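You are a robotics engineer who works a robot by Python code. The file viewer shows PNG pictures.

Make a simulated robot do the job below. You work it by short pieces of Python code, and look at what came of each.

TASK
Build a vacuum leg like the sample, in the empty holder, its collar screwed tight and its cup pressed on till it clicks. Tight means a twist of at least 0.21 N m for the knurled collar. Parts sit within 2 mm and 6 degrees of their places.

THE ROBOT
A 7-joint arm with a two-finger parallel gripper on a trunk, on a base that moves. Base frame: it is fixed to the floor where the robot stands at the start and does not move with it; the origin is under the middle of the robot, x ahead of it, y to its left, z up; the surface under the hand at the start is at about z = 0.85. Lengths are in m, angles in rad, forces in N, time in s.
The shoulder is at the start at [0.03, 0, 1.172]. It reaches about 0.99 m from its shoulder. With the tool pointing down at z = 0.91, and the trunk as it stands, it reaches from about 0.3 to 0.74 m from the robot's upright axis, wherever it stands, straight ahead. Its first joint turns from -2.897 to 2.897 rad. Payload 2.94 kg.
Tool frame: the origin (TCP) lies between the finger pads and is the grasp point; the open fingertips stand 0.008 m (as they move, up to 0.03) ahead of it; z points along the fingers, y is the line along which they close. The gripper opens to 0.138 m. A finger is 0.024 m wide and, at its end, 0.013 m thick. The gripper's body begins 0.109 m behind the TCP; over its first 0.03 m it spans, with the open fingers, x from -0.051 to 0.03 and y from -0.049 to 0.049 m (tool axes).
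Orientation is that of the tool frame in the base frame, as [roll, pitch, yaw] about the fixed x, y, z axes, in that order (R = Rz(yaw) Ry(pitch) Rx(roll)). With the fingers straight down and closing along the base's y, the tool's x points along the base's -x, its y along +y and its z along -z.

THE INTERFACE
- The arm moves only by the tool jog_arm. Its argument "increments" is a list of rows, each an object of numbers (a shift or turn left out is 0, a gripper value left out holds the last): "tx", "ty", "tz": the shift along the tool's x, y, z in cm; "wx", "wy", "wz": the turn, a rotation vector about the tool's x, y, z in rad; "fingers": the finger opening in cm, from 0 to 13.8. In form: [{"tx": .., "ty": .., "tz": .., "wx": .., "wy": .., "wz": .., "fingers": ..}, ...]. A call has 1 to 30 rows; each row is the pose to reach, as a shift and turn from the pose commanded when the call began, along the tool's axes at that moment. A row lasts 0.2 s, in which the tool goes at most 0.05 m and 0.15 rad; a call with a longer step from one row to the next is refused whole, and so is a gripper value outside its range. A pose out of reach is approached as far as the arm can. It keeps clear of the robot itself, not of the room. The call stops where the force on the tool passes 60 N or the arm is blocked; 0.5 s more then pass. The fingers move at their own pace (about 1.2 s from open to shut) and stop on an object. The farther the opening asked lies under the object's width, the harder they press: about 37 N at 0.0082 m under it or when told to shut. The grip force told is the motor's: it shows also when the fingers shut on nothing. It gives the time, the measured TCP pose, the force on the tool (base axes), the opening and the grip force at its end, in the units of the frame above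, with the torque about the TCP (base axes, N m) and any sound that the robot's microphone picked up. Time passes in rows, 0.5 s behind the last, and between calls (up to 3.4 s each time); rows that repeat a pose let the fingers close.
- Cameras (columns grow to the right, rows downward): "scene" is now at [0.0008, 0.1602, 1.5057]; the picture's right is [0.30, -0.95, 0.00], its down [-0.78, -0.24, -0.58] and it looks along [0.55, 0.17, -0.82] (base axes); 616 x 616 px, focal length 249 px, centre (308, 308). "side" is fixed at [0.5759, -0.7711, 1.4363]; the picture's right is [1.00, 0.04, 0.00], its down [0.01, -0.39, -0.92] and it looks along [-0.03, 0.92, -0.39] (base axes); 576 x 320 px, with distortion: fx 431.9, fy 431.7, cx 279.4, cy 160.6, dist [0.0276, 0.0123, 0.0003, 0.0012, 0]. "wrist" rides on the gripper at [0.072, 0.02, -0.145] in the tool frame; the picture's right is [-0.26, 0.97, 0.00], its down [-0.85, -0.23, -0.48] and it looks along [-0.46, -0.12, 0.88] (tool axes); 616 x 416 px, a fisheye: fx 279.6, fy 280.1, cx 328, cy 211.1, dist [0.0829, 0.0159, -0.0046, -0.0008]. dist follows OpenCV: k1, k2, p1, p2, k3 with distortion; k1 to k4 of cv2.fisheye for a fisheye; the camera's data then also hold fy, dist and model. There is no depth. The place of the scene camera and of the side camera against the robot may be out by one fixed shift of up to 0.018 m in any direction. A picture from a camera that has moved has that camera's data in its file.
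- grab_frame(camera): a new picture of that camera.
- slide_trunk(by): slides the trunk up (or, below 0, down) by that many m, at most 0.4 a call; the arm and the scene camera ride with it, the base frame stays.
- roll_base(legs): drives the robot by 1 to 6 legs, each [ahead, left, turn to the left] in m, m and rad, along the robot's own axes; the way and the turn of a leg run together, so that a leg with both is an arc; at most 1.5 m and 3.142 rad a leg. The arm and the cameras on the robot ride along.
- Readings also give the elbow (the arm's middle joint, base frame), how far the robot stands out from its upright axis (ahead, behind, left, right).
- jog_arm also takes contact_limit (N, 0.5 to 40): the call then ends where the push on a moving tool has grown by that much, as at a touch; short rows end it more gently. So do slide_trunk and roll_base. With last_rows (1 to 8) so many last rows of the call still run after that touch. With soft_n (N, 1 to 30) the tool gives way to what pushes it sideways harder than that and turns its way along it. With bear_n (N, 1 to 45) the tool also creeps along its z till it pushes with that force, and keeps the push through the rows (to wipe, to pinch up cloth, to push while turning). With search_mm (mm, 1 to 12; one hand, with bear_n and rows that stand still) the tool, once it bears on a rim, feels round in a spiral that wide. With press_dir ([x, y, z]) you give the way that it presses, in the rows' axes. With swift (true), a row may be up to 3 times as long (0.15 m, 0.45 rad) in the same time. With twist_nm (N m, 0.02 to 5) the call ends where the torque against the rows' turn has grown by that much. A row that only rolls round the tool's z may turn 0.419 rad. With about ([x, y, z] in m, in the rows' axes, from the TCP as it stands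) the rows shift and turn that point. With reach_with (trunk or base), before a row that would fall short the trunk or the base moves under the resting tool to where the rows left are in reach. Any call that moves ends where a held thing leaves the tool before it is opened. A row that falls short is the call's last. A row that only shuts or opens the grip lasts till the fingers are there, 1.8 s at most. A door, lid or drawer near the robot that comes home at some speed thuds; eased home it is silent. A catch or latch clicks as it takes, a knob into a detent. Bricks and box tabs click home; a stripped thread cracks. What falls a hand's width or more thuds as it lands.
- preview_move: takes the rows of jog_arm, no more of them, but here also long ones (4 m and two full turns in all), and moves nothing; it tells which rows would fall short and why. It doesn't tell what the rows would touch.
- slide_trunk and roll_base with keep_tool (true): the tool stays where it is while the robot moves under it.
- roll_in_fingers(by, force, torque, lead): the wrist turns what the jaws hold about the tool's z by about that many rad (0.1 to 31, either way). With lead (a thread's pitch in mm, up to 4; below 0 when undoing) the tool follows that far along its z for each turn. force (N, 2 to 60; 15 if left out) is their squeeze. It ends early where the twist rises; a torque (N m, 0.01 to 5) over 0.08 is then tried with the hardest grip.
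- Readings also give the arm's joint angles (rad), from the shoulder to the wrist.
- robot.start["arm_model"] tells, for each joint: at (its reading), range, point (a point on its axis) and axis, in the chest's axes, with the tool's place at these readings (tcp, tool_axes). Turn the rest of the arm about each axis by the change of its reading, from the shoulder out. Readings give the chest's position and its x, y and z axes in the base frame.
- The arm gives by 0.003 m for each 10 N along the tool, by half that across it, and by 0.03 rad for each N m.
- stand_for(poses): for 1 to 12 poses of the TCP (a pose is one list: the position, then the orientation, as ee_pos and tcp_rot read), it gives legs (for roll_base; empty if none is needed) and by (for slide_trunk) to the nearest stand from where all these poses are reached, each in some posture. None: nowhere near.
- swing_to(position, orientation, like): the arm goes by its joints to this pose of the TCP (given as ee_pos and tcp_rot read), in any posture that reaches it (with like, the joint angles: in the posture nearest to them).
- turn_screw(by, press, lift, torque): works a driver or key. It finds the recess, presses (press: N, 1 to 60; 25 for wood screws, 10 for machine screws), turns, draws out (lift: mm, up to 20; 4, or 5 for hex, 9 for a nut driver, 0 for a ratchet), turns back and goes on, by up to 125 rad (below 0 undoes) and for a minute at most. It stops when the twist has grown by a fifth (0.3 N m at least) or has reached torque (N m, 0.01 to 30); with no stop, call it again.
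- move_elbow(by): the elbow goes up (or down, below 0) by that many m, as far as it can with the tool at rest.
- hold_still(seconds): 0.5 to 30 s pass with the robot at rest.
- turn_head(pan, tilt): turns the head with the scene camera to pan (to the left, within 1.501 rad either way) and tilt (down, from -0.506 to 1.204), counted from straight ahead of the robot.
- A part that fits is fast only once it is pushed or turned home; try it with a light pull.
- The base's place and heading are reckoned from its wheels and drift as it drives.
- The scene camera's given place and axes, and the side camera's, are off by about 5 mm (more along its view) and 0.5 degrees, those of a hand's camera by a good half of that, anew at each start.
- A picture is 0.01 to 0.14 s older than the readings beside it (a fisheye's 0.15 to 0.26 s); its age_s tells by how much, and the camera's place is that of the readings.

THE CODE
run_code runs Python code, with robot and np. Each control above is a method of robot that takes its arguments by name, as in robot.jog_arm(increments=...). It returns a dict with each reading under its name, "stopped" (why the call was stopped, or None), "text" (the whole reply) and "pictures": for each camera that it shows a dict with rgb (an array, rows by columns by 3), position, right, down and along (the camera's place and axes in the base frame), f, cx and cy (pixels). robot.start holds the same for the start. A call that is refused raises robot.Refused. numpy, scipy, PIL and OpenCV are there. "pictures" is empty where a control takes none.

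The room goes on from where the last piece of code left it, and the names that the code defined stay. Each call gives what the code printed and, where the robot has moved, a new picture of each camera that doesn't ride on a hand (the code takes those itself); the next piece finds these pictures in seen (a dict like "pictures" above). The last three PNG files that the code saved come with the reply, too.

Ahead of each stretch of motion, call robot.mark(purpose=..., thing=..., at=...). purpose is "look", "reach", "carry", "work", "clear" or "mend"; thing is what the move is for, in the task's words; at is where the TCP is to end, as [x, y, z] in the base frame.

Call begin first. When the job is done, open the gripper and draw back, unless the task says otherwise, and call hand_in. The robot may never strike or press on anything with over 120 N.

Request:
begin()

```text
The code runs in /workdir/runs/start0.
time_s: 0.0
ee_pos: [0.353, 0.2508, 1.1968]
tcp_rot: [3.139, 0.0, -3.141]
ft_force: [-0.1, 0.5, 0.8]
torque: [-0.02, -0.02, -0.01]
gripper_width: 0.1378
gripper_force: 0.0
joint angles: [-0.674, 0.077, -0.014, 1.763, 0.002, 1.3, 0.658]
elbow: [0.0789, 0.0373, 1.5309]
trunk travel left (down, up): [-0.393, 0.061]
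robot x, y, heading: [-0.0018, 0.0012, 0.001]
stands out: [0.404, 0.283, 0.343, 0.283]
chest position: [0.0001, 0.0008, 1.1726]
chest axes: [[1.0, 0.0, 0.0], [0.0, 1.0, 0.0], [0.0, 0.0, 1.0]]
head pan, tilt: [0.302, 0.956]
at 0 s; pictures: scene, side
```

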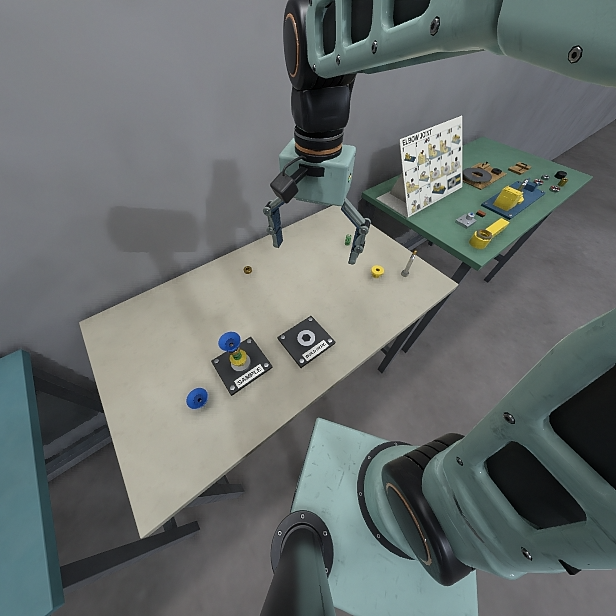

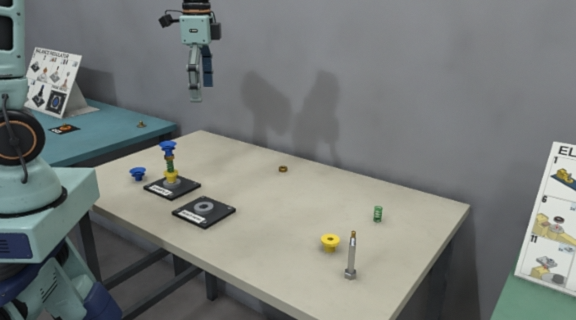

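```python
import cv2, json
from PIL import Image
print(robot.start.keys())
print(robot.start['arm_model'])
P={}
for c in ['scene','side','wrist']:
    r=robot.grab_frame(camera=c)
    P[c]=r['pictures'][c]
    print({k:v for k,v in P[c].items() if k!='rgb'})
def crop(p,x0,y0,x1,y1,s,name):
    im=p['rgb'][y0:y1,x0:x1]
    im=cv2.resize(im,None,fx=s,fy=s,interpolation=cv2.INTER_CUBIC)
    Image.fromarray(im).save(name)
crop(P['scene'],170,210,440,420,4,'a.png')
crop(P['side'],110,125,410,290,4,'b.png')
crop(P['wrist'],0,0,616,416,2,'c.png')
```

```text
dict_keys(['stopped', 'text', 'time_s', 'ee_pos', 'tcp_rot', 'ft_force', 'torque', 'gripper_width', 'gripper_force', 'joint angles', 'elbow', 'trunk travel left (down, up)', 'robot x, y, heading', 'stands out', 'chest position', 'chest axes', 'head pan, tilt', 'pictures', 'arm_model'])
{'at': [-0.673, 0.07714, -0.01414, 1.76366, 0.00105, 1.30079, 0.65851], 'range': [[-2.86234, 2.86234], [-1.46608, 2.05949], [-2.56563, 2.56563], [0.03491, 2.56563], [-2.86234, 2.86234], [-2.00713, 2.00713], [-3.00197, 3.00197]], 'point': [[0.03, 0.0, -0.14], [0.03, 0.0, 0.0], [0.0365, 0.0052, 0.1077], [0.0787, 0.0382, 0.3563], [0.1712, 0.1098, 0.3594], [0.3527, 0.2502, 0.2959], [0.3527, 0.2502, 0.2259]], 'axis': [[0.0, 0.0, -1.0], [-0.6233, 0.782, 0.0], [0.0603, 0.0481, 0.997], [-0.6121, 0.7907, -0.0011], [0.7623, 0.5897, -0.2667], [-0.6119, 0.7909, 0.0], [0.0001, 0.0, -1.0]], 'slides': [False, False, False, False, False, False, False], 'tcp': [0.3527, 0.2502, 0.0239], 'tool_axes': [[-1.0, 0.0, -0.0001], [0.0, 1.0, 0.0], [0.0001, 0.0, -1.0]]}
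{'position': array([8.0000e-04, 1.6020e-01, 1.5057e+00]), 'right': array([ 0.2974, -0.9548,  0.    ]), 'down': array([-0.7804, -0.2431, -0.5761]), 'along': array([ 0.55  ,  0.1713, -0.8174]), 'f': 249.1, 'cx': 308.0, 'cy': 308.0, 'age_s': 0.043}
{'position': array([ 0.5759, -0.7711,  1.4363]), 'right': array([0.9993, 0.0367, 0.    ]), 'down': array([ 0.0143, -0.3891, -0.9211]), 'along': array([-0.0338,  0.9205, -0.3893]), 'f': 431.9, 'cx': 279.4, 'cy': 160.6, 'fy': 431.7, 'dist': array([0.0276, 0.0123, 0.0003, 0.0012, 0.    ]), 'model': 'radial', 'age_s': 0.089}
{'position': array([0.2812, 0.2695, 1.3415]), 'right': array([ 0.2636,  0.9647, -0.002 ]), 'down': array([ 0.8489, -0.231 ,  0.4753]), 'along': array([ 0.4579, -0.127 , -0.8799]), 'f': 279.6, 'cx': 328.0, 'cy': 211.1, 'fy': 280.1, 'dist': array([ 0.0829,  0.0159, -0.0046, -0.0008]), 'model': 'fisheye', 'age_s': 0.228}
at 0 s; pictures: a.png, b.png, c.png
```

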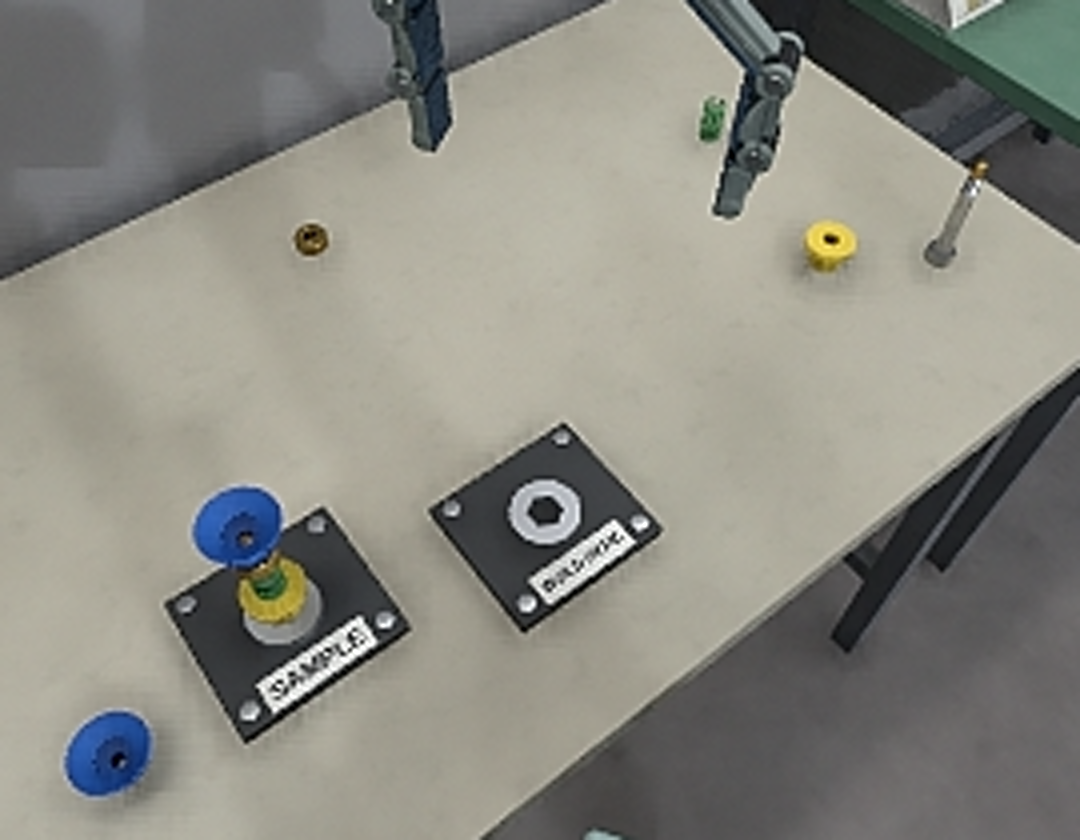

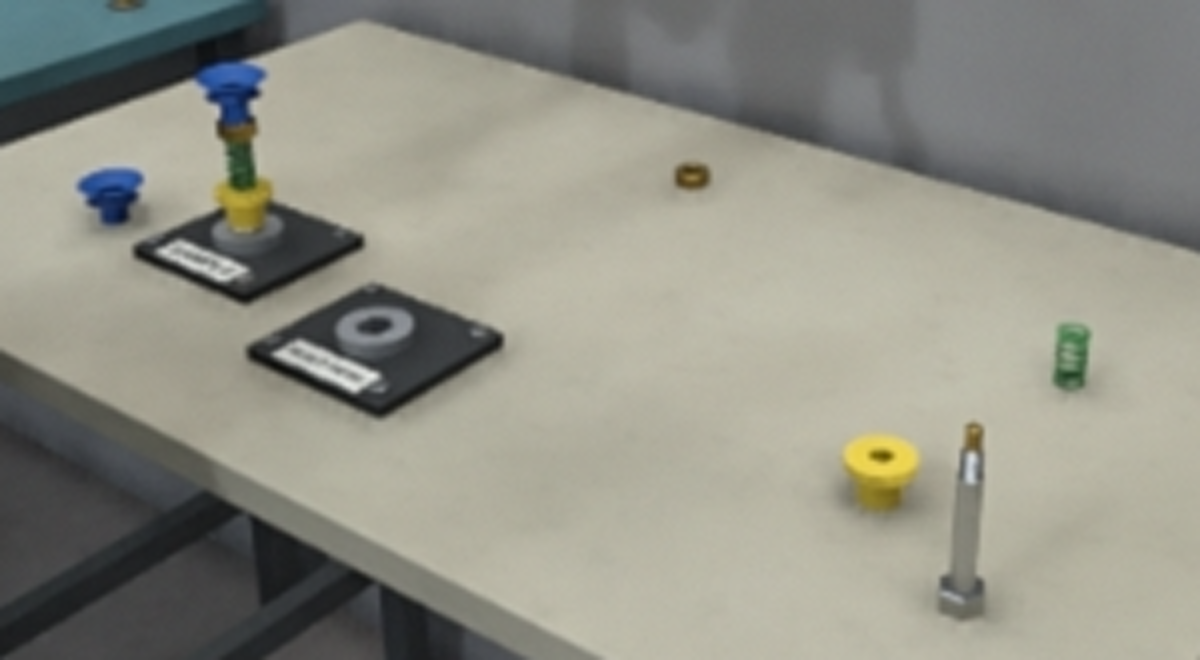

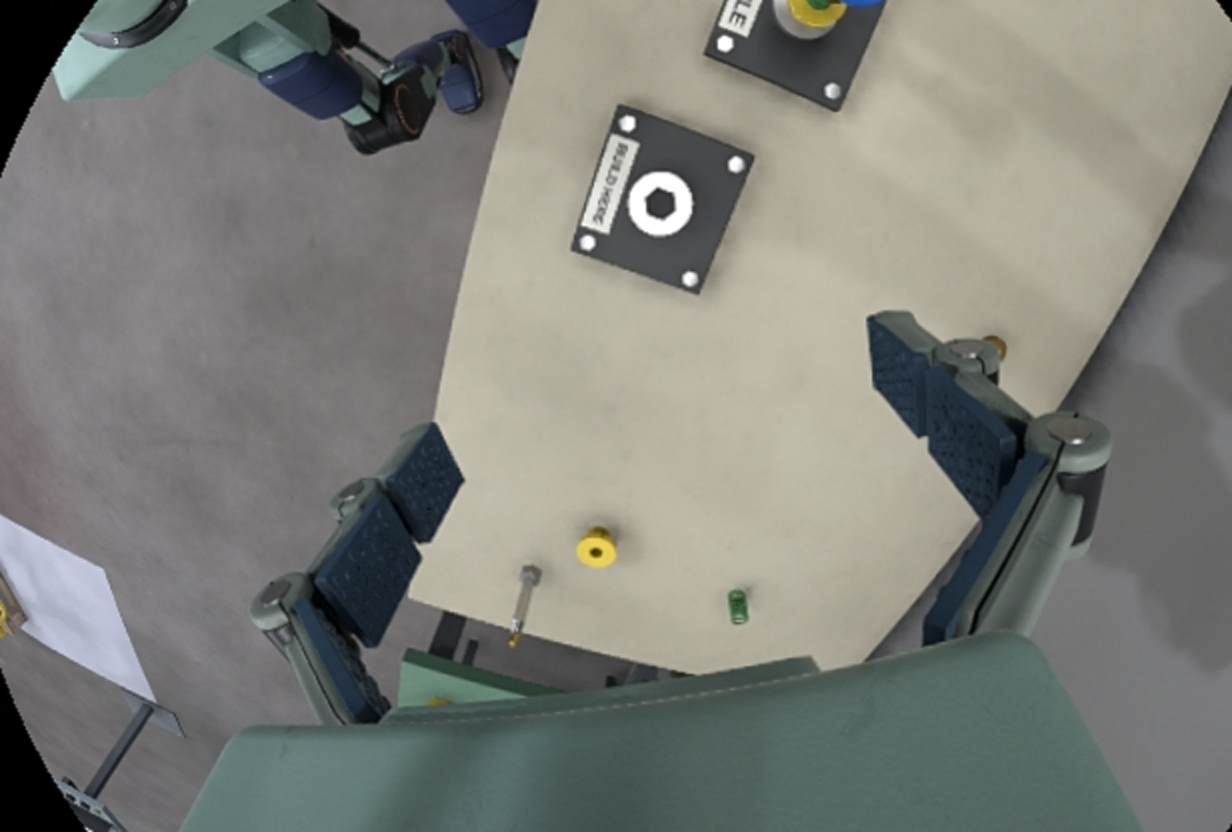

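```python
from scipy.spatial.transform import Rotation as Rot
def camR(p): return np.stack([p['right'],p['down'],p['along']],1)
def Kof(p): return np.array([[p['f'],0,p['cx']],[0,p.get('fy',p['f']),p['cy']],[0,0,1.]])
def ray(p,u,v):
    m=p.get('model')
    pt=np.array([[[u,v]]],float)
    if m=='fisheye': x=cv2.fisheye.undistortPoints(pt,Kof(p),np.array(p['dist'],float))[0,0]
    elif m=='radial': x=cv2.undistortPoints(pt,Kof(p),np.array(p['dist'],float))[0,0]
    else: x=np.array([(u-p['cx'])/p['f'],(v-p['cy'])/p['f']])
    d=camR(p)@np.array([x[0],x[1],1.]); return np.array(p['position'],float),d/np.linalg.norm(d)
def proj(p,X):
    X=np.atleast_2d(np.array(X,float)); c=(X-p['position'])@camR(p); m=p.get('model')
    if m=='fisheye':
        r=np.hypot(c[:,0],c[:,1]); th=np.arctan2(r,c[:,2]); k=p['dist']
        td=th*(1+k[0]*th**2+k[1]*th**4+k[2]*th**6+k[3]*th**8); s=td/np.maximum(r,1e-12)
        return np.stack([p['cx']+p['f']*c[:,0]*s,p['cy']+p['fy']*c[:,1]*s],1)
    if m=='radial': return cv2.projectPoints(c,np.zeros(3),np.zeros(3),Kof(p),np.array(p['dist'],float))[0][:,0]
    return np.stack([p['cx']+p['f']*c[:,0]/c[:,2],p['cy']+p['f']*c[:,1]/c[:,2]],1)
def onz(p,u,v,z):
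    o,d=ray(p,u,v); return o+d*(z-o[2])/d[2]
def tri(obs):
    A=np.zeros((3,3));b=np.zeros(3);rs=[ray(*o) for o in obs]
    for o,d in rs:
        M=np.eye(3)-np.outer(d,d);A+=M;b+=M@o
    X=np.linalg.solve(A,b)
    return X,[round(float(np.linalg.norm(np.cross(X-o,d))),4) for o,d in rs]
def zoom(p,cx,cy,h,s,w=None):
    w=w or h
    x0=int(cx-w);y0=int(cy-h)
    M=np.array([[1/s,0,x0+0.5/s-0.5],[0,1/s,y0+0.5/s-0.5]])
    im=cv2.warpAffine(p['rgb'],M,(int(2*w*s),int(2*h*s)),flags=cv2.INTER_CUBIC|cv2.WARP_INVERSE_MAP)
    im=np.ascontiguousarray(im)
    step=10 if s>=6 else (20 if s>=3 else 50)
    for x in range((x0//step+1)*step,x0+2*w,step):
        X=int((x-x0+.5)*s); cv2.line(im,(X,0),(X,8),(255,0,0),1); cv2.putText(im,str(x),(X-12,20),0,0.4,(255,0,0),1)
    for y in range((y0//step+1)*step,y0+2*h,step):
        Y=int((y-y0+.5)*s); cv2.line(im,(0,Y),(8,Y),(255,0,0),1); cv2.putText(im,str(y),(10,Y+4),0,0.4,(255,0,0),1)
    return im
def save(ims,name):
    if isinstance(ims,list):
        H=max(i.shape[0] for i in ims)
        ims=np.hstack([np.pad(i,((0,H-i.shape[0]),(0,4),(0,0))) for i in ims])
    Image.fromarray(ims).save(name)
np.set_printoptions(precision=4,suppress=True,linewidth=160)
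def avg(cam,n=6):
    ps=[robot.grab_frame(camera=cam)['pictures'][cam] for i in range(n)]
    p=dict(ps[-1]); p['rgb']=np.mean([q['rgb'].astype(float) for q in ps],0).round().astype(np.uint8)
    print(cam,'noise',np.std(ps[0]['rgb'].astype(float)-ps[-1]['rgb']))
    return p
P0={c:avg(c) for c in P}
s=P0['side']
save([zoom(s,168,168,34,12,24),zoom(s,138,174,16,12),zoom(s,342,256,30,12,28)],'a.png')
s=P0['scene']
save([zoom(s,236,354,26,12),zoom(s,306,338,20,12)],'b.png')
s=P0['wrist']
save([zoom(s,330,102,24,12),zoom(s,280,294,34,10)],'c.png')
```

```text
scene noise 1.0800591686429273
side noise 1.0948284116655351
wrist noise 1.8323871224606554
at 0 s; pictures: a.png, b.png, c.png
```

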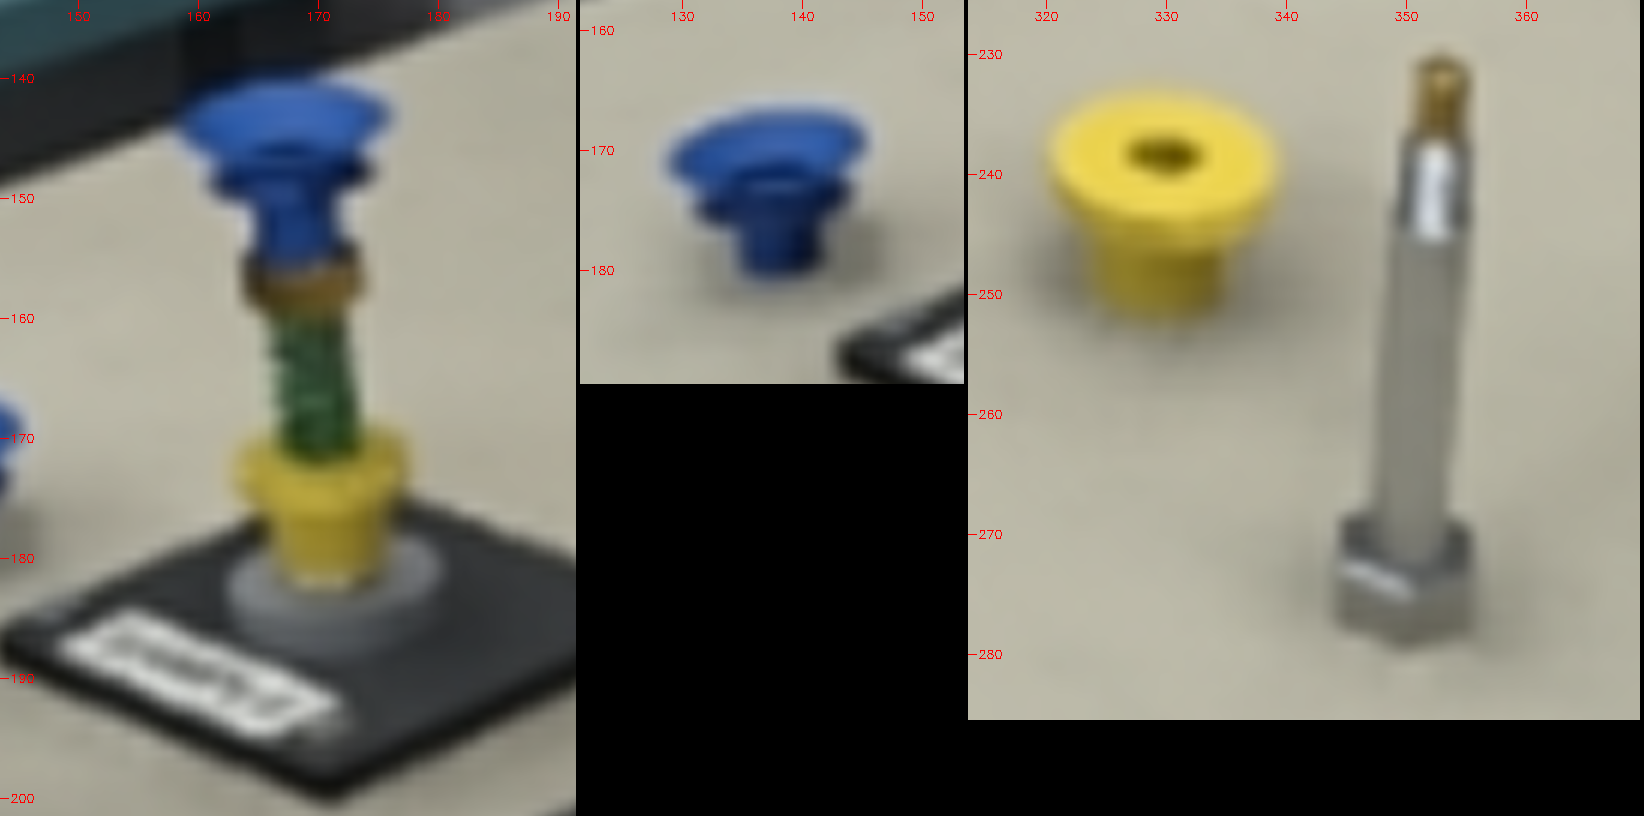

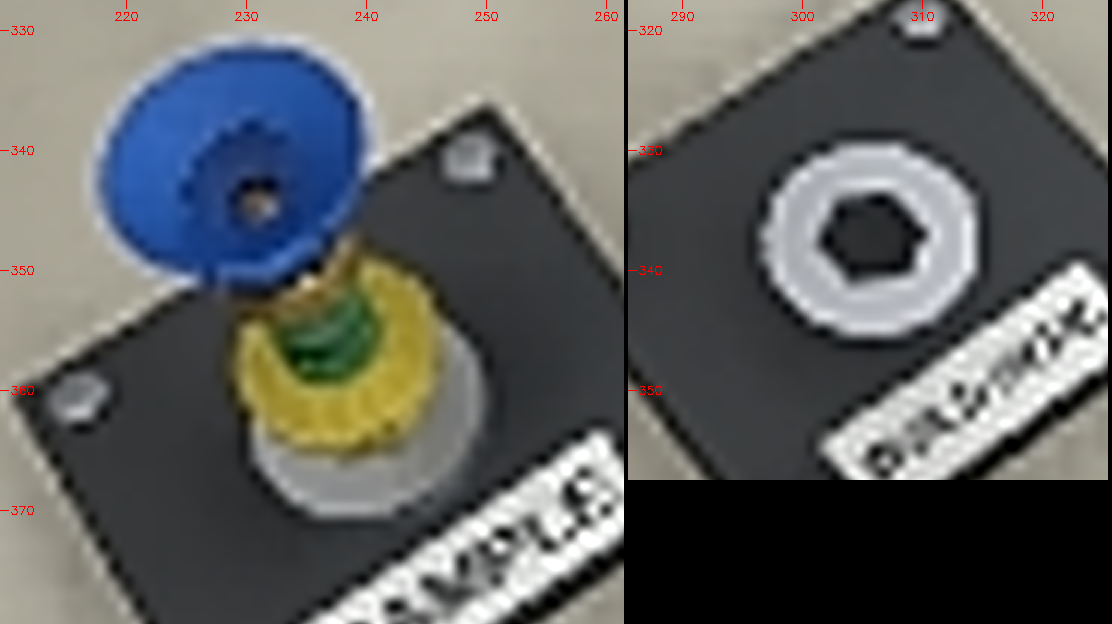

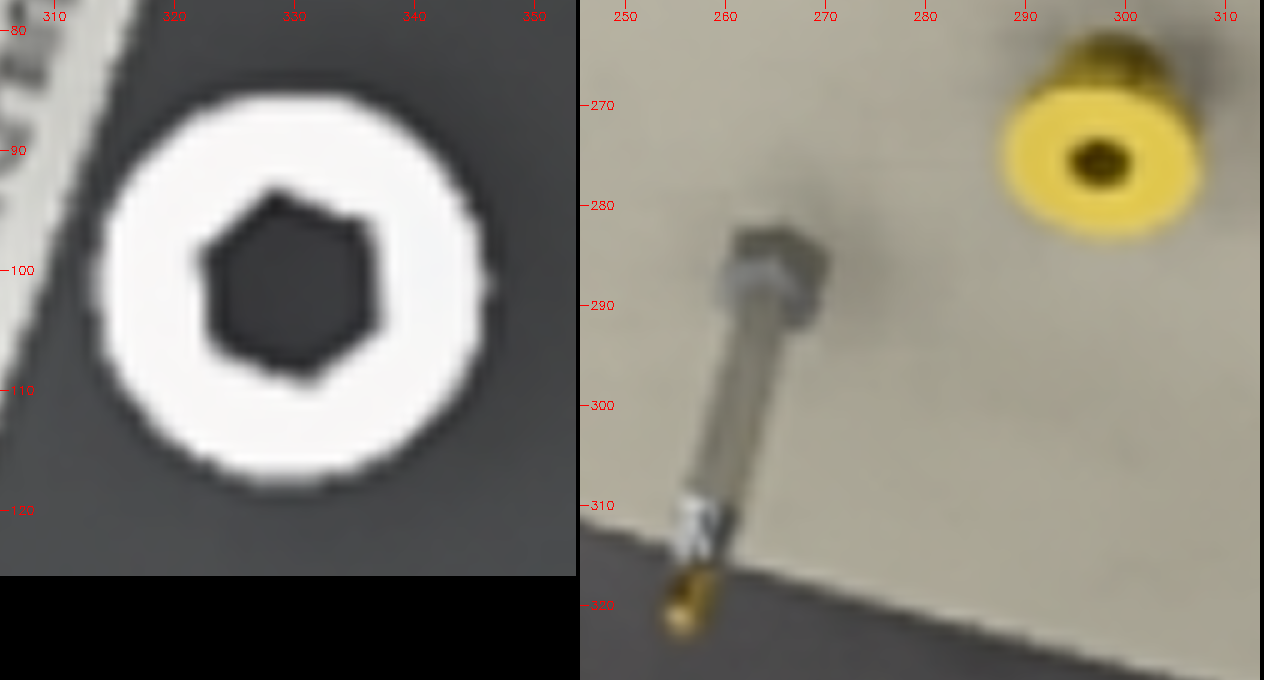

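```python
sc,sd,wr=P0['scene'],P0['side'],P0['wrist']
save([zoom(sc,394,264,24,10,30),zoom(sc,348,240,14,10),zoom(sc,248,270,12,10),zoom(sc,197,398,18,10)],'a.png')
save([zoom(sd,204,212,22,10,36),zoom(sd,378,214,14,12),zoom(sd,283,169,12,12)],'b.png')
save([zoom(wr,332,100,52,7),zoom(wr,369,303,14,12),zoom(wr,496,174,14,12)],'c.png')
print('holder top',tri([(sc,305.7,337.4),(sd,203.4,206.1),(wr,329.7,101.4)]))
print('guide top',tri([(sc,377.3,269.5),(sd,329.9,238.4),(wr,297.5,275.7)]))
print('stem top',tri([(sc,414.8,251.5),(sd,353,231.5),(wr,255.5,321)]))
print('collar',tri([(sc,247.3,269),(sd,282.6,167.5)]))
print('sample cup',tri([(sc,228.8,341),(sd,167.2,143.6)]))
print('cup',tri([(sc,196.5,398),(sd,137,170)]))
```

```text
holder top (array([0.3309, 0.2632, 0.8623]), [0.0069, 0.0022, 0.0058])
guide top (array([0.662 , 0.1021, 0.8708]), [0.0091, 0.0016, 0.0086])
stem top (array([0.6973, 0.0029, 0.9524]), [0.0101, 0.0027, 0.0095])
collar (array([0.5389, 0.557 , 0.8509]), [0.0016, 0.0016])
sample cup (array([0.2025, 0.4154, 0.9862]), [0.0031, 0.0031])
cup (array([0.08  , 0.4721, 0.8736]), [0.0046, 0.0046])
at 0 s; pictures: a.png, b.png, c.png
```

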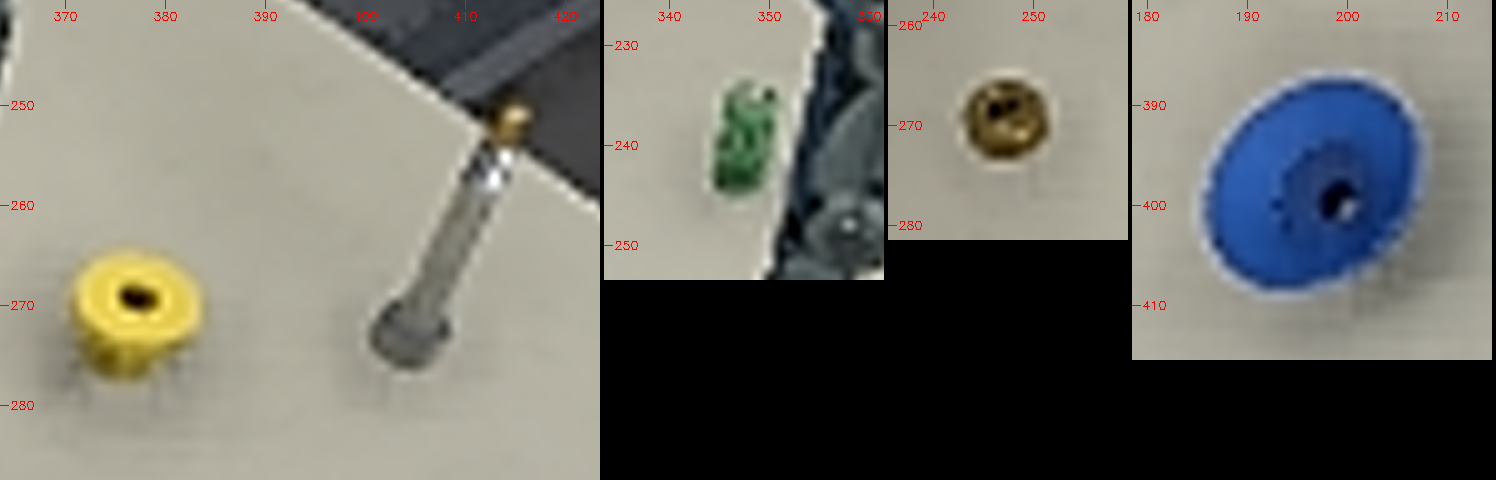

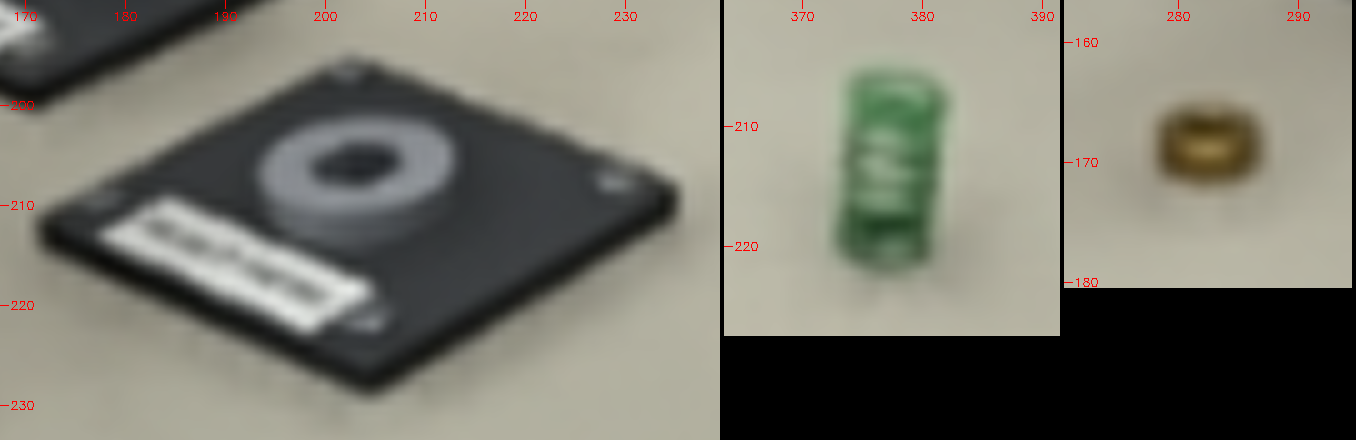

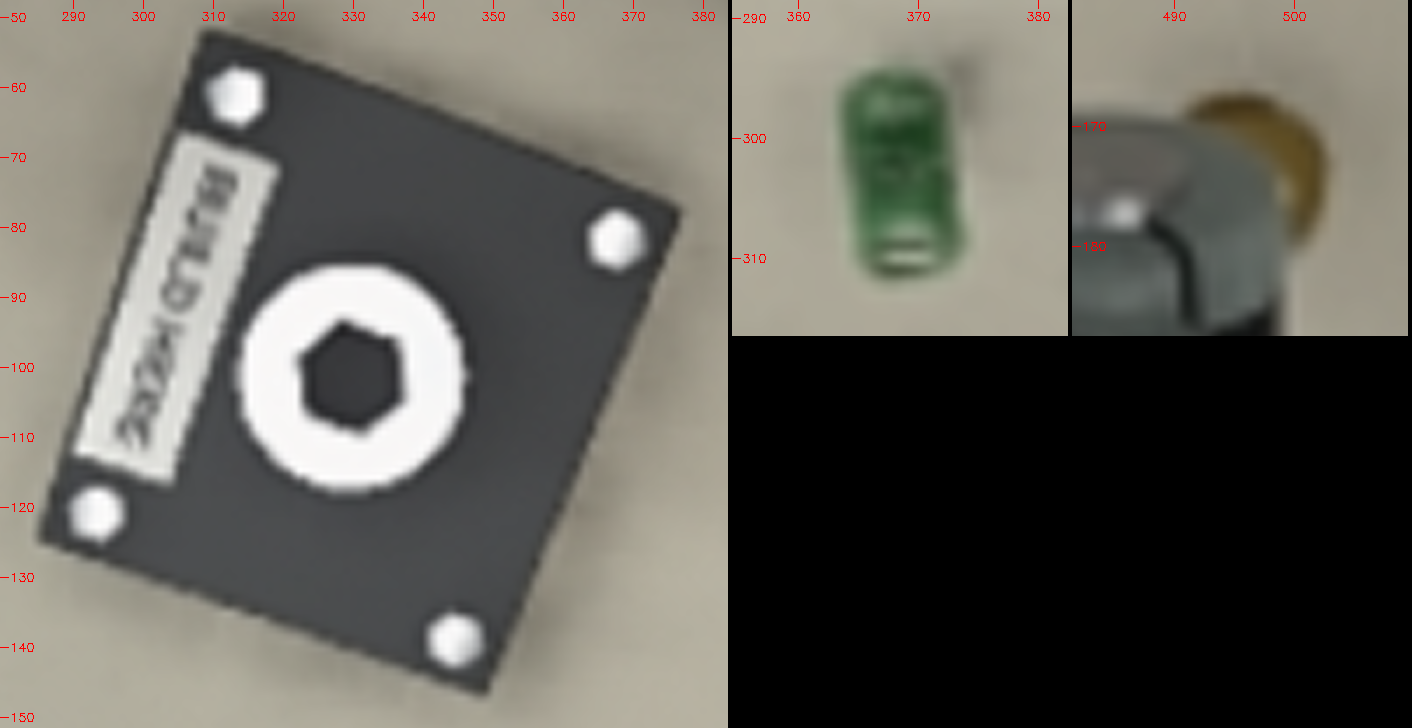

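```python
save([zoom(sc,316,236,40,8,60)],'a.png')
save([zoom(sd,198,70,44,8,40),zoom(sd,70,230,88,4,70)],'b.png')
save([zoom(sc,300,460,156,3,200)],'c.png')
for nm,uv in dict(nl=(140,537),nr=(458,286),fl=(80,323),fr=(335,205)).items(): print(nm,onz(sc,*uv,0.845))
print('spring',tri([(sc,348.3,235.7),(sd,377.9,207.3),(wr,369.3,309.3)]),tri([(sc,346.8,243),(sd,376.8,219.8),(wr,368,297)]))
print(robot.start['text'])
```

```text
nl [-0.1797  0.4505  0.845 ]
nr [ 0.6886 -0.1692  0.845 ]
fl [0.1798 0.9593 0.845 ]
fr [1.0331 0.3522 0.845 ]
spring (array([0.7971, 0.2362, 0.8829]), [0.009, 0.0014, 0.0088]) (array([0.7977, 0.2376, 0.8442]), [0.0084, 0.0013, 0.0079])
time_s: 0.0
ee_pos: [0.353, 0.2508, 1.1968]
tcp_rot: [3.139, 0.0, -3.141]
ft_force: [-0.1, 0.5, 0.8]
torque: [-0.02, -0.02, -0.01]
gripper_width: 0.1378
gripper_force: 0.0
joint angles: [-0.674, 0.077, -0.014, 1.763, 0.002, 1.3, 0.658]
elbow: [0.0789, 0.0373, 1.5309]
trunk travel left (down, up): [-0.393, 0.061]
robot x, y, heading: [-0.0018, 0.0012, 0.001]
stands out: [0.404, 0.283, 0.343, 0.283]
chest position: [0.0001, 0.0008, 1.1726]
chest axes: [[1.0, 0.0, 0.0], [0.0, 1.0, 0.0], [0.0, 0.0, 1.0]]
head pan, tilt: [0.302, 0.956]
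at 0 s; pictures: a.png, b.png, c.png
```

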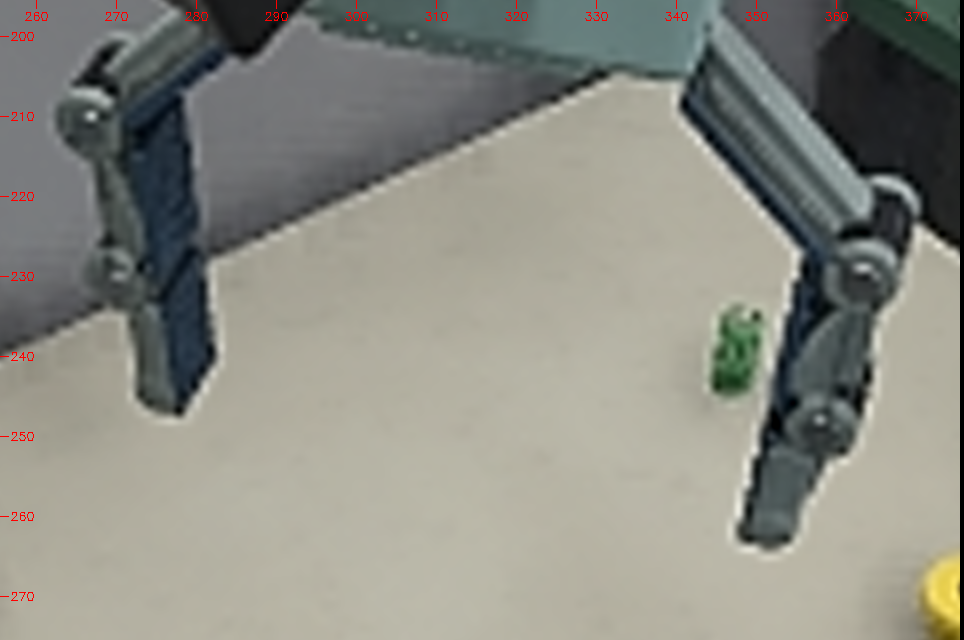

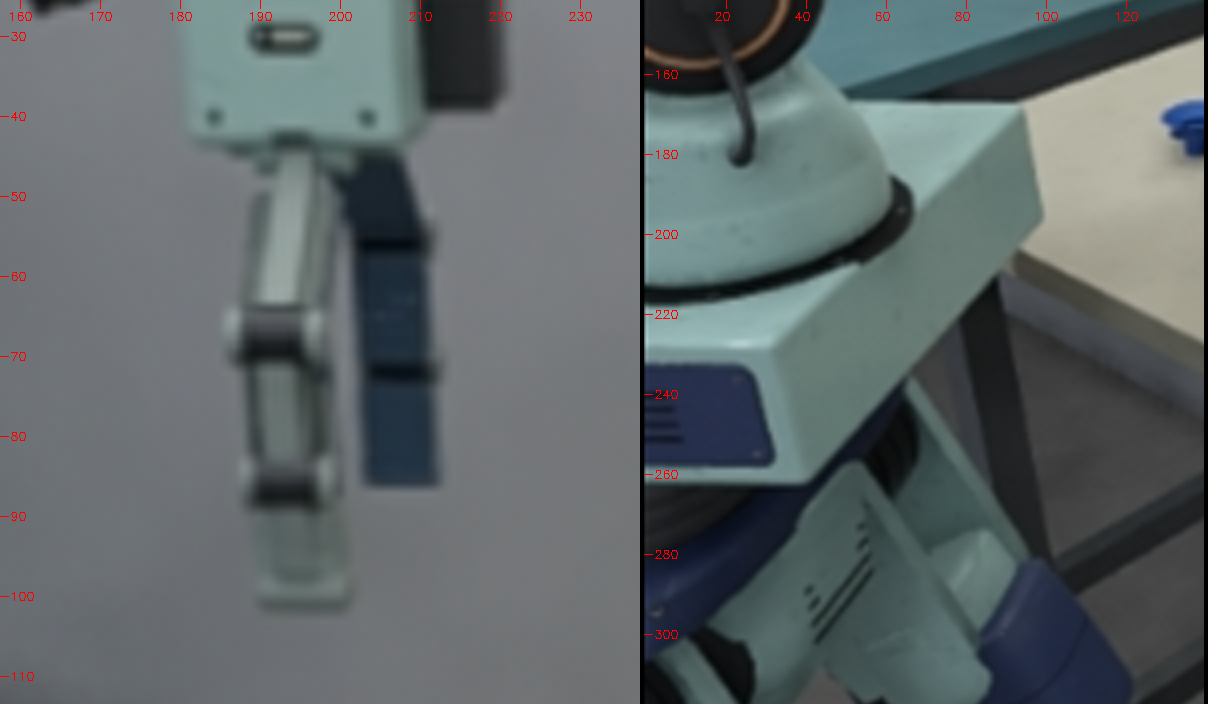

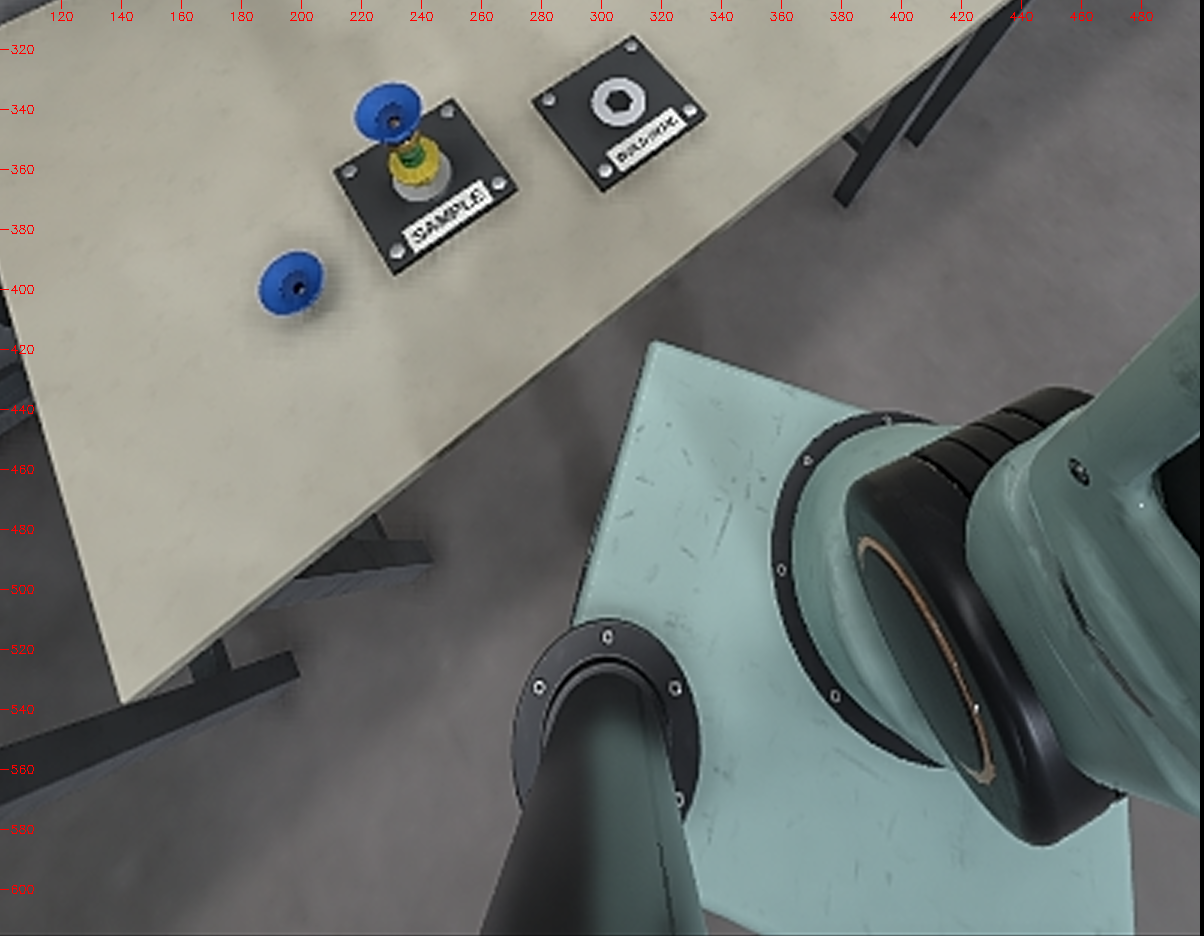

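```python
from scipy.optimize import least_squares
def Rof(rpy): return Rot.from_euler('xyz',rpy).as_matrix()
def adj(p,dt,dr):
    q=dict(p); R=camR(p); U,_,Vt=np.linalg.svd(R); R=Rot.from_rotvec(dr).as_matrix()@(U@Vt)
    q['position']=np.array(p['position'])+dt; q['right'],q['down'],q['along']=R.T; return q
def cen(p,u,v,r=5):
    g=p['rgb'].astype(float).mean(2); x0,y0=int(round(u))-r,int(round(v))-r
    w=g[y0:y0+2*r+1,x0:x0+2*r+1]; yy,xx=np.mgrid[y0:y0+2*r+1,x0:x0+2*r+1]
    m=np.hypot(xx-u,yy-v)<=r; t=(np.percentile(w[m],10)*.6+w[m].max()*.4); w=np.clip(w-t,0,None)*m
    return (w*xx).sum()/w.sum(),(w*yy).sum()/w.sum()
obs={
'A':dict(sc=cen(sc,301.3,360.3,3),sd=(177.6,209),wr=(313.3,61.3)),
'B':dict(sc=cen(sc,282.6,336.8,3),sd=(202.4,196.6),wr=(367.5,81.7)),
'C':dict(sc=cen(sc,310,318.9,3),sd=(228.9,207.6),wr=(344.4,138.8)),
'D':dict(sc=cen(sc,329.6,340.3,3),sd=(204.2,221.5),wr=(293.3,120.8)),
'holder':dict(sc=(305.7,337.4),sd=(203.2,205.8),wr=(329.7,101.4)),
'guide':dict(sc=(377.3,269.3),sd=(329.9,238.4),wr=(297.5,275.7)),
'stemtop':dict(sc=(414.8,251.3),sd=(353,231.8),wr=(255.5,321)),
'stemhead':dict(sc=(404.8,271.8),sd=(350.1,270.7),wr=(264.2,288.8)),
'springtop':dict(sc=(348.3,235.7),sd=(377.9,207.3),wr=(369.3,309.3)),
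'springbot':dict(sc=(346.8,243),sd=(376.8,219.8),wr=(368,297)),
'collar':dict(sc=(247.2,268.3),sd=(282.6,167.2)),
'sample':dict(sc=(228.8,341),sd=(167.2,143.6)),
'cup':dict(sc=(196.5,398),sd=(137,170)),
'SC':dict(sc=cen(sc,248.5,340.7,3),wr=cen(wr,416,45,6)),
'SD':dict(sc=cen(sc,265.8,364.7,3),wr=cen(wr,362.3,21.6,6),sd=(170.7,194.6)),
}
S0=robot.start; R0=Rof(S0['tcp_rot']); p0=np.array(S0['ee_pos'])
known=[('sd',(0.012,0.069,0.008),(202.8,86.2)),('sd',(-0.012,0.069,0.008),(212.3,86.2)),('sc',(0.012,0.069,0.008),(278.3,247.3)),('sc',(-0.012,0.069,0.008),(282.5,240.3)),
('wr',(0.012,0.069,0.008),(433.5,159)),('wr',(-0.012,0.069,0.008),(437,192)),('wr',(0.012,-0.069,0.008),(217.5,211)),('wr',(-0.012,-0.069,0.008),(232,240))]
cams=dict(sc=sc,sd=sd,wr=wr)
for c,X,uv in known: print(c,proj(cams[c],p0+R0@X),uv)
names=list(obs)
X0=np.array([tri([(cams[c],*uv) for c,uv in obs[n].items()])[0] for n in names])
def mk(x): return dict(sc=adj(sc,x[0:3],x[3:6]),sd=adj(sd,x[6:9],x[9:12]),wr=adj(wr,x[12:15],x[15:18]))
def res(x):
    C=mk(x); r=[x[0:3]/.01,x[3:6]/.007,x[6:9]/.01,x[9:12]/.007,x[12:15]/.002,x[15:18]/.004]
    X=x[18:].reshape(-1,3)
    for n,Xi in zip(names,X):
        for c,uv in obs[n].items(): r.append((proj(C[c],Xi)[0]-uv)/.3)
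    for c,Xk,uv in known: r.append((proj(C[c],p0+R0@Xk)[0]-uv)/.8)
    return np.concatenate(r)
o=least_squares(res,np.r_[np.zeros(18),X0.ravel()],x_scale=0.001)
print(o.cost,o.x[:18].reshape(-1,3)); W=dict(zip(names,o.x[18:].reshape(-1,3))); C0=mk(o.x); BA0=o.x[:18].copy()
for n in names: print(n,W[n],np.hypot(*W[n][:2]).round(3))
```

```text
sd [[203.4546  82.6034]] (202.8, 86.2)
sd [[212.7706  82.6903]] (212.3, 86.2)
sc [[281.0355 243.8988]] (278.3, 247.3)
sc [[285.4147 236.0469]] (282.5, 240.3)
wr [[438.6339 153.8161]] (433.5, 159)
wr [[442.2258 190.1032]] (437, 192)
wr [[221.3304 208.5905]] (217.5, 211)
wr [[236.3156 238.8172]] (232, 240)
15.388923945412623 [[-0.0008 -0.0051  0.0129]
 [-0.0036  0.0014 -0.0027]
 [-0.0079  0.0013  0.0006]
 [ 0.0062  0.0024 -0.0086]
 [-0.0015  0.0028  0.0001]
 [ 0.0012 -0.0015  0.0065]]
A [0.2615 0.2527 0.8669] 0.364
B [0.3147 0.3288 0.8663] 0.455
C [0.3994 0.2695 0.8646] 0.482
D [0.3461 0.1933 0.8648] 0.396
holder [0.3303 0.2616 0.8735] 0.421
guide [0.6608 0.1013 0.8782] 0.669
stemtop [0.6968 0.0017 0.9587] 0.697
stemhead [0.6966 0.0032 0.8607] 0.697
springtop [0.7963 0.2355 0.8897] 0.83
springbot [0.7965 0.237  0.8509] 0.831
collar [0.5402 0.549  0.8652] 0.77
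sample [0.2047 0.4102 0.9975] 0.458
cup [0.0828 0.4665 0.887 ] 0.474
SC [0.2728 0.4172 0.8685] 0.499
SD [0.2197 0.3425 0.8649] 0.407
at 0 s; pictures: none, as the robot has not moved
```

```python
def pose(x,y,z,yaw=np.pi): return [x,y,z,np.pi,0,yaw]
L=dict(stem=pose(.697,.003,.92),stemup=pose(.697,.003,1.02),guide=pose(.661,.101,.88),spring=pose(.796,.236,.885),springup=pose(.796,.236,.97),collar=pose(.54,.549,.875),collarup=pose(.54,.549,.97),cup=pose(.083,.467,.88),holder=pose(.33,.262,.9),holderup=pose(.33,.262,1.06))
for k,v in L.items():
    r=robot.stand_for(poses=[v]); print(k,r['text'] if isinstance(r,dict) else r)
r=robot.stand_for(poses=list(L.values())); print(r)
# robot body outline
print('deck corner',tri([(C0['sc'],317.3,417.5),(C0['sd'],94.3,167.5)]))
print('deck right corner',onz(C0['sd'],32,228,1.0), )
save([zoom(sd,80,240,80,5,80)],'a.png')
save([zoom(wr,150,50,50,5,140)],'b.png')
```

```text
stem legs: [[0.15, -0.075, 0.0]]
by: 0.0
stemup legs: [[0.15, -0.075, 0.0]]
by: 0.0
guide legs: [[0.075, 0.0, 0.0]]
by: 0.0
spring legs: [[0.3, -0.15, 0.0]]
by: 0.0
springup legs: [[0.3, -0.15, 0.0]]
by: 0.0
collar legs: [[0.15, 0.15, 0.0], [0.0, 0.0, 0.524]]
by: -0.3
collarup legs: [[0.3, 0.15, 0.0], [0.0, 0.0, 1.047]]
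by: -0.3
cup legs: []
by: 0.0
holder legs: []
by: 0.0
holderup legs: []
by: 0.0
{'stopped': None, 'text': 'legs: [[0.3, -0.075, 0.0], [0.0, 0.0, 1.047]]\nby: 0.0', 'legs': [[0.3, -0.075, 0.0], [0.0, 0.0, 1.047]], 'by': 0.0, 'pictures': {}}
deck corner (array([0.0994, 0.1662, 1.0261]), [0.0003, 0.0003])
deck right corner [ 0.0746 -0.0643  1.    ]
at 0 s; pictures: scene, side, a.png, b.png
```

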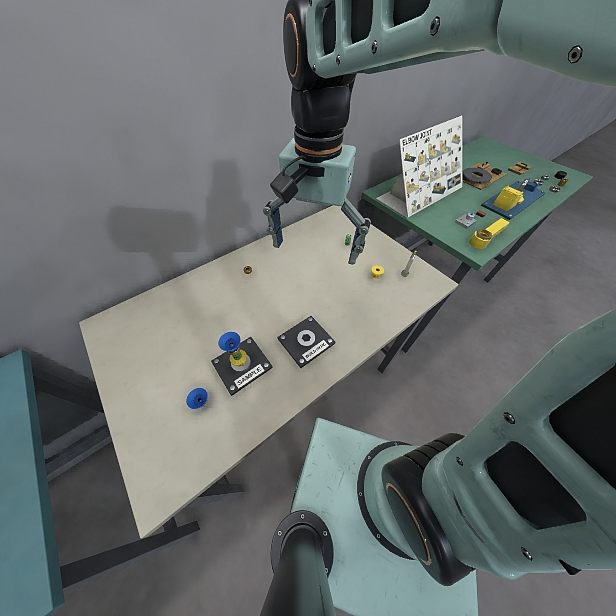

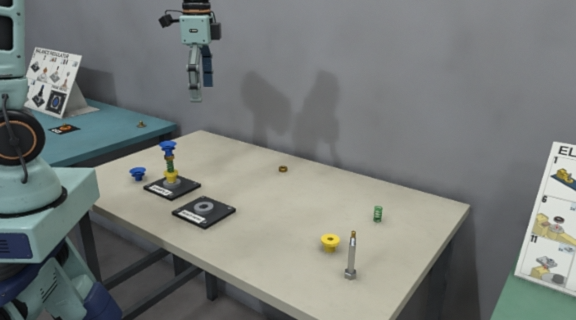

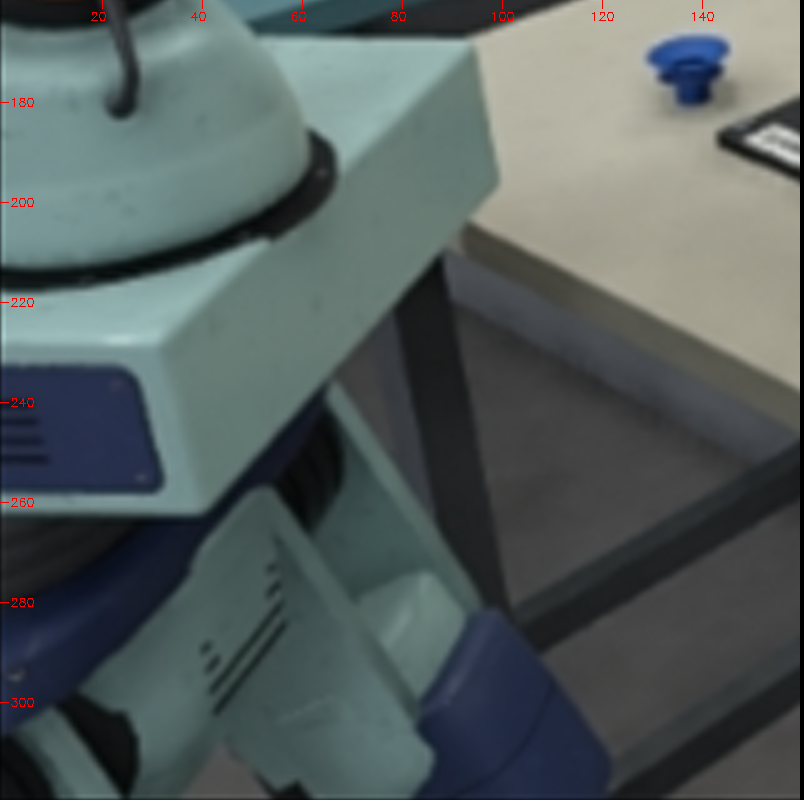

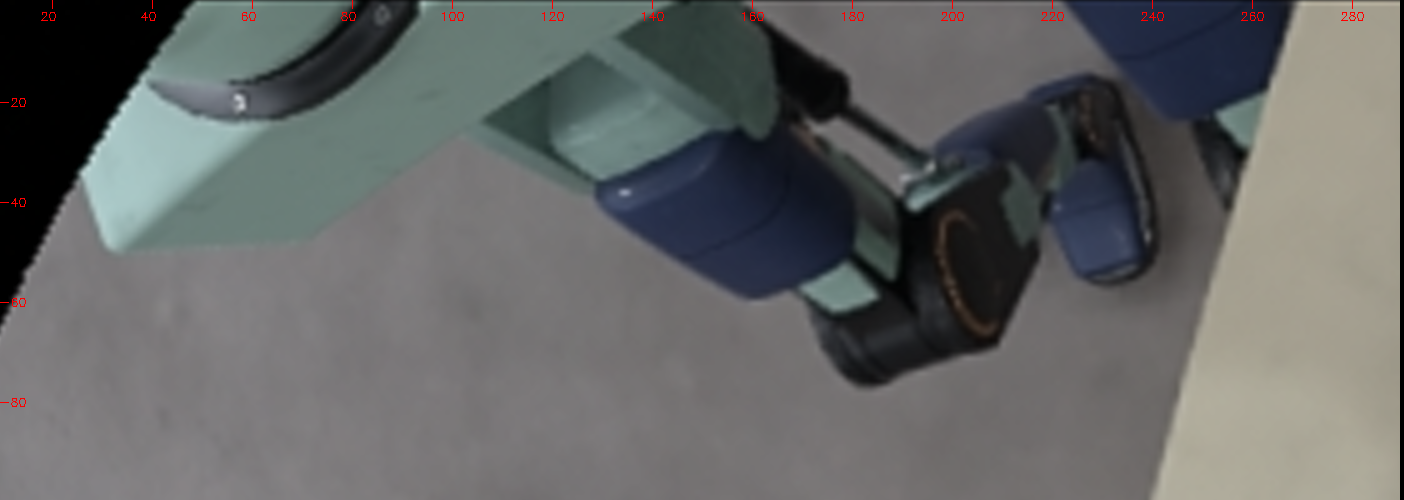

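```python
e1=onz(C0['sc'],140.3,537.5,0.852); e2=onz(C0['sc'],458,284.5,0.85); print(e1,e2)
tv=(e2-e1); tv[2]=0; tv/=np.linalg.norm(tv); nv=np.array([-tv[1],tv[0],0]); print(tv,nv,np.arctan2(nv[1],nv[0]),e1@nv,e1@tv,e2@tv)
def ony(p,u,v,y):
    o,d=ray(p,u,v); return o+d*(y-o[1])/d[1]
for uv in [(66,238),(98,282),(122,312)]: print('thigh',ony(C0['sd'],*uv,-0.05))
print('thigh cover top',tri([(C0['sd'],85,292),(C0['wr'],129,38)]))
AM=robot.start['arm_model']; qa=np.array(AM['at']); QR=np.array(AM['range'])
def fk(q):
    R=np.eye(3); t=np.zeros(3); pts=[]
    for i in range(7):
        a=np.array(AM['axis'][i]); a=a/np.linalg.norm(a); p=np.array(AM['point'][i]); pts.append(R@p+t)
        Ri=Rot.from_rotvec(a*(q[i]-qa[i])).as_matrix(); t=t+R@(p-Ri@p); R=R@Ri
    return R@np.array(AM['tcp'])+t,R@np.array(AM['tool_axes']).T,pts
def ik(p,R,base,q0=None):
    Rb=Rot.from_euler('z',base[2]).as_matrix(); pc=Rb.T@(np.array(p)-[base[0],base[1],1.1726]); Rc=Rb.T@R
    def f(q):
        a,b,_=fk(q); return np.r_[(a-pc)*10,Rot.from_matrix(b@Rc.T).as_rotvec(),0.02*q[2]]
    o=least_squares(f,qa if q0 is None else q0,bounds=(QR[:,0],QR[:,1])); return o.x,np.linalg.norm(o.fun[:6])
def Rdown(yaw): return Rof([np.pi,0,yaw])
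hd=np.arctan2(nv[1],nv[0]); b=0.17*tv+0.065*nv; base=(b[0],b[1],hd); print(base)
for k,v in L.items():
    q,e=ik(v[:3],Rdown(np.pi+hd-0.3),base); print(k,q,round(e,4))
```

```text
[-0.1825  0.4446  0.852 ] [ 0.7018 -0.1828  0.85  ]
[ 0.8155 -0.5787  0.    ] [0.5787 0.8155 0.    ] 0.9536460541095402 0.25701047069931554 -0.40615045329859795 0.6781295813552927
thigh [ 0.1265 -0.05    0.9689]
thigh [ 0.1727 -0.05    0.8637]
thigh [ 0.2117 -0.05    0.7864]
thigh cover top (array([ 0.1213, -0.0478,  0.8417]), [0.0193, 0.0193])
(np.float64(0.17625663577577225), np.float64(-0.04537177916950978), np.float64(0.9536460541095402))
stem [ 0.906   0.6659 -0.      1.7634  0.0001  0.7124 -0.6062] 0.0
stemup [ 0.906   0.4983 -0.      1.7088  0.      0.9346 -0.6062] 0.0
guide [ 0.6983  0.7076 -0.      1.8445  0.0001  0.5896 -0.3986] 0.0
spring [ 0.5504  1.0989 -0.      1.0059  0.0001  1.0368 -0.2505] 0.0
springup [ 0.5504  0.9818 -0.      0.9809  0.      1.1789 -0.2505] 0.0
collar [-0.0711  1.1589 -0.      0.9135  0.0001  1.0692  0.371 ] 0.0
collarup [-0.0711  1.0293 -0.      0.8884  0.0001  1.224   0.371 ] 0.0
cup [-0.8402  0.7386  0.      1.7777  0.0001  0.6254  1.14  ] 0.0
holder [-0.1681  0.3913 -0.      2.4223  0.0001  0.328   0.4678] 0.0
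holderup [-0.1681 -0.0236 -0.      2.3013 -0.      0.864   0.468 ] 0.0
at 0 s; pictures: none, as the robot has not moved
```

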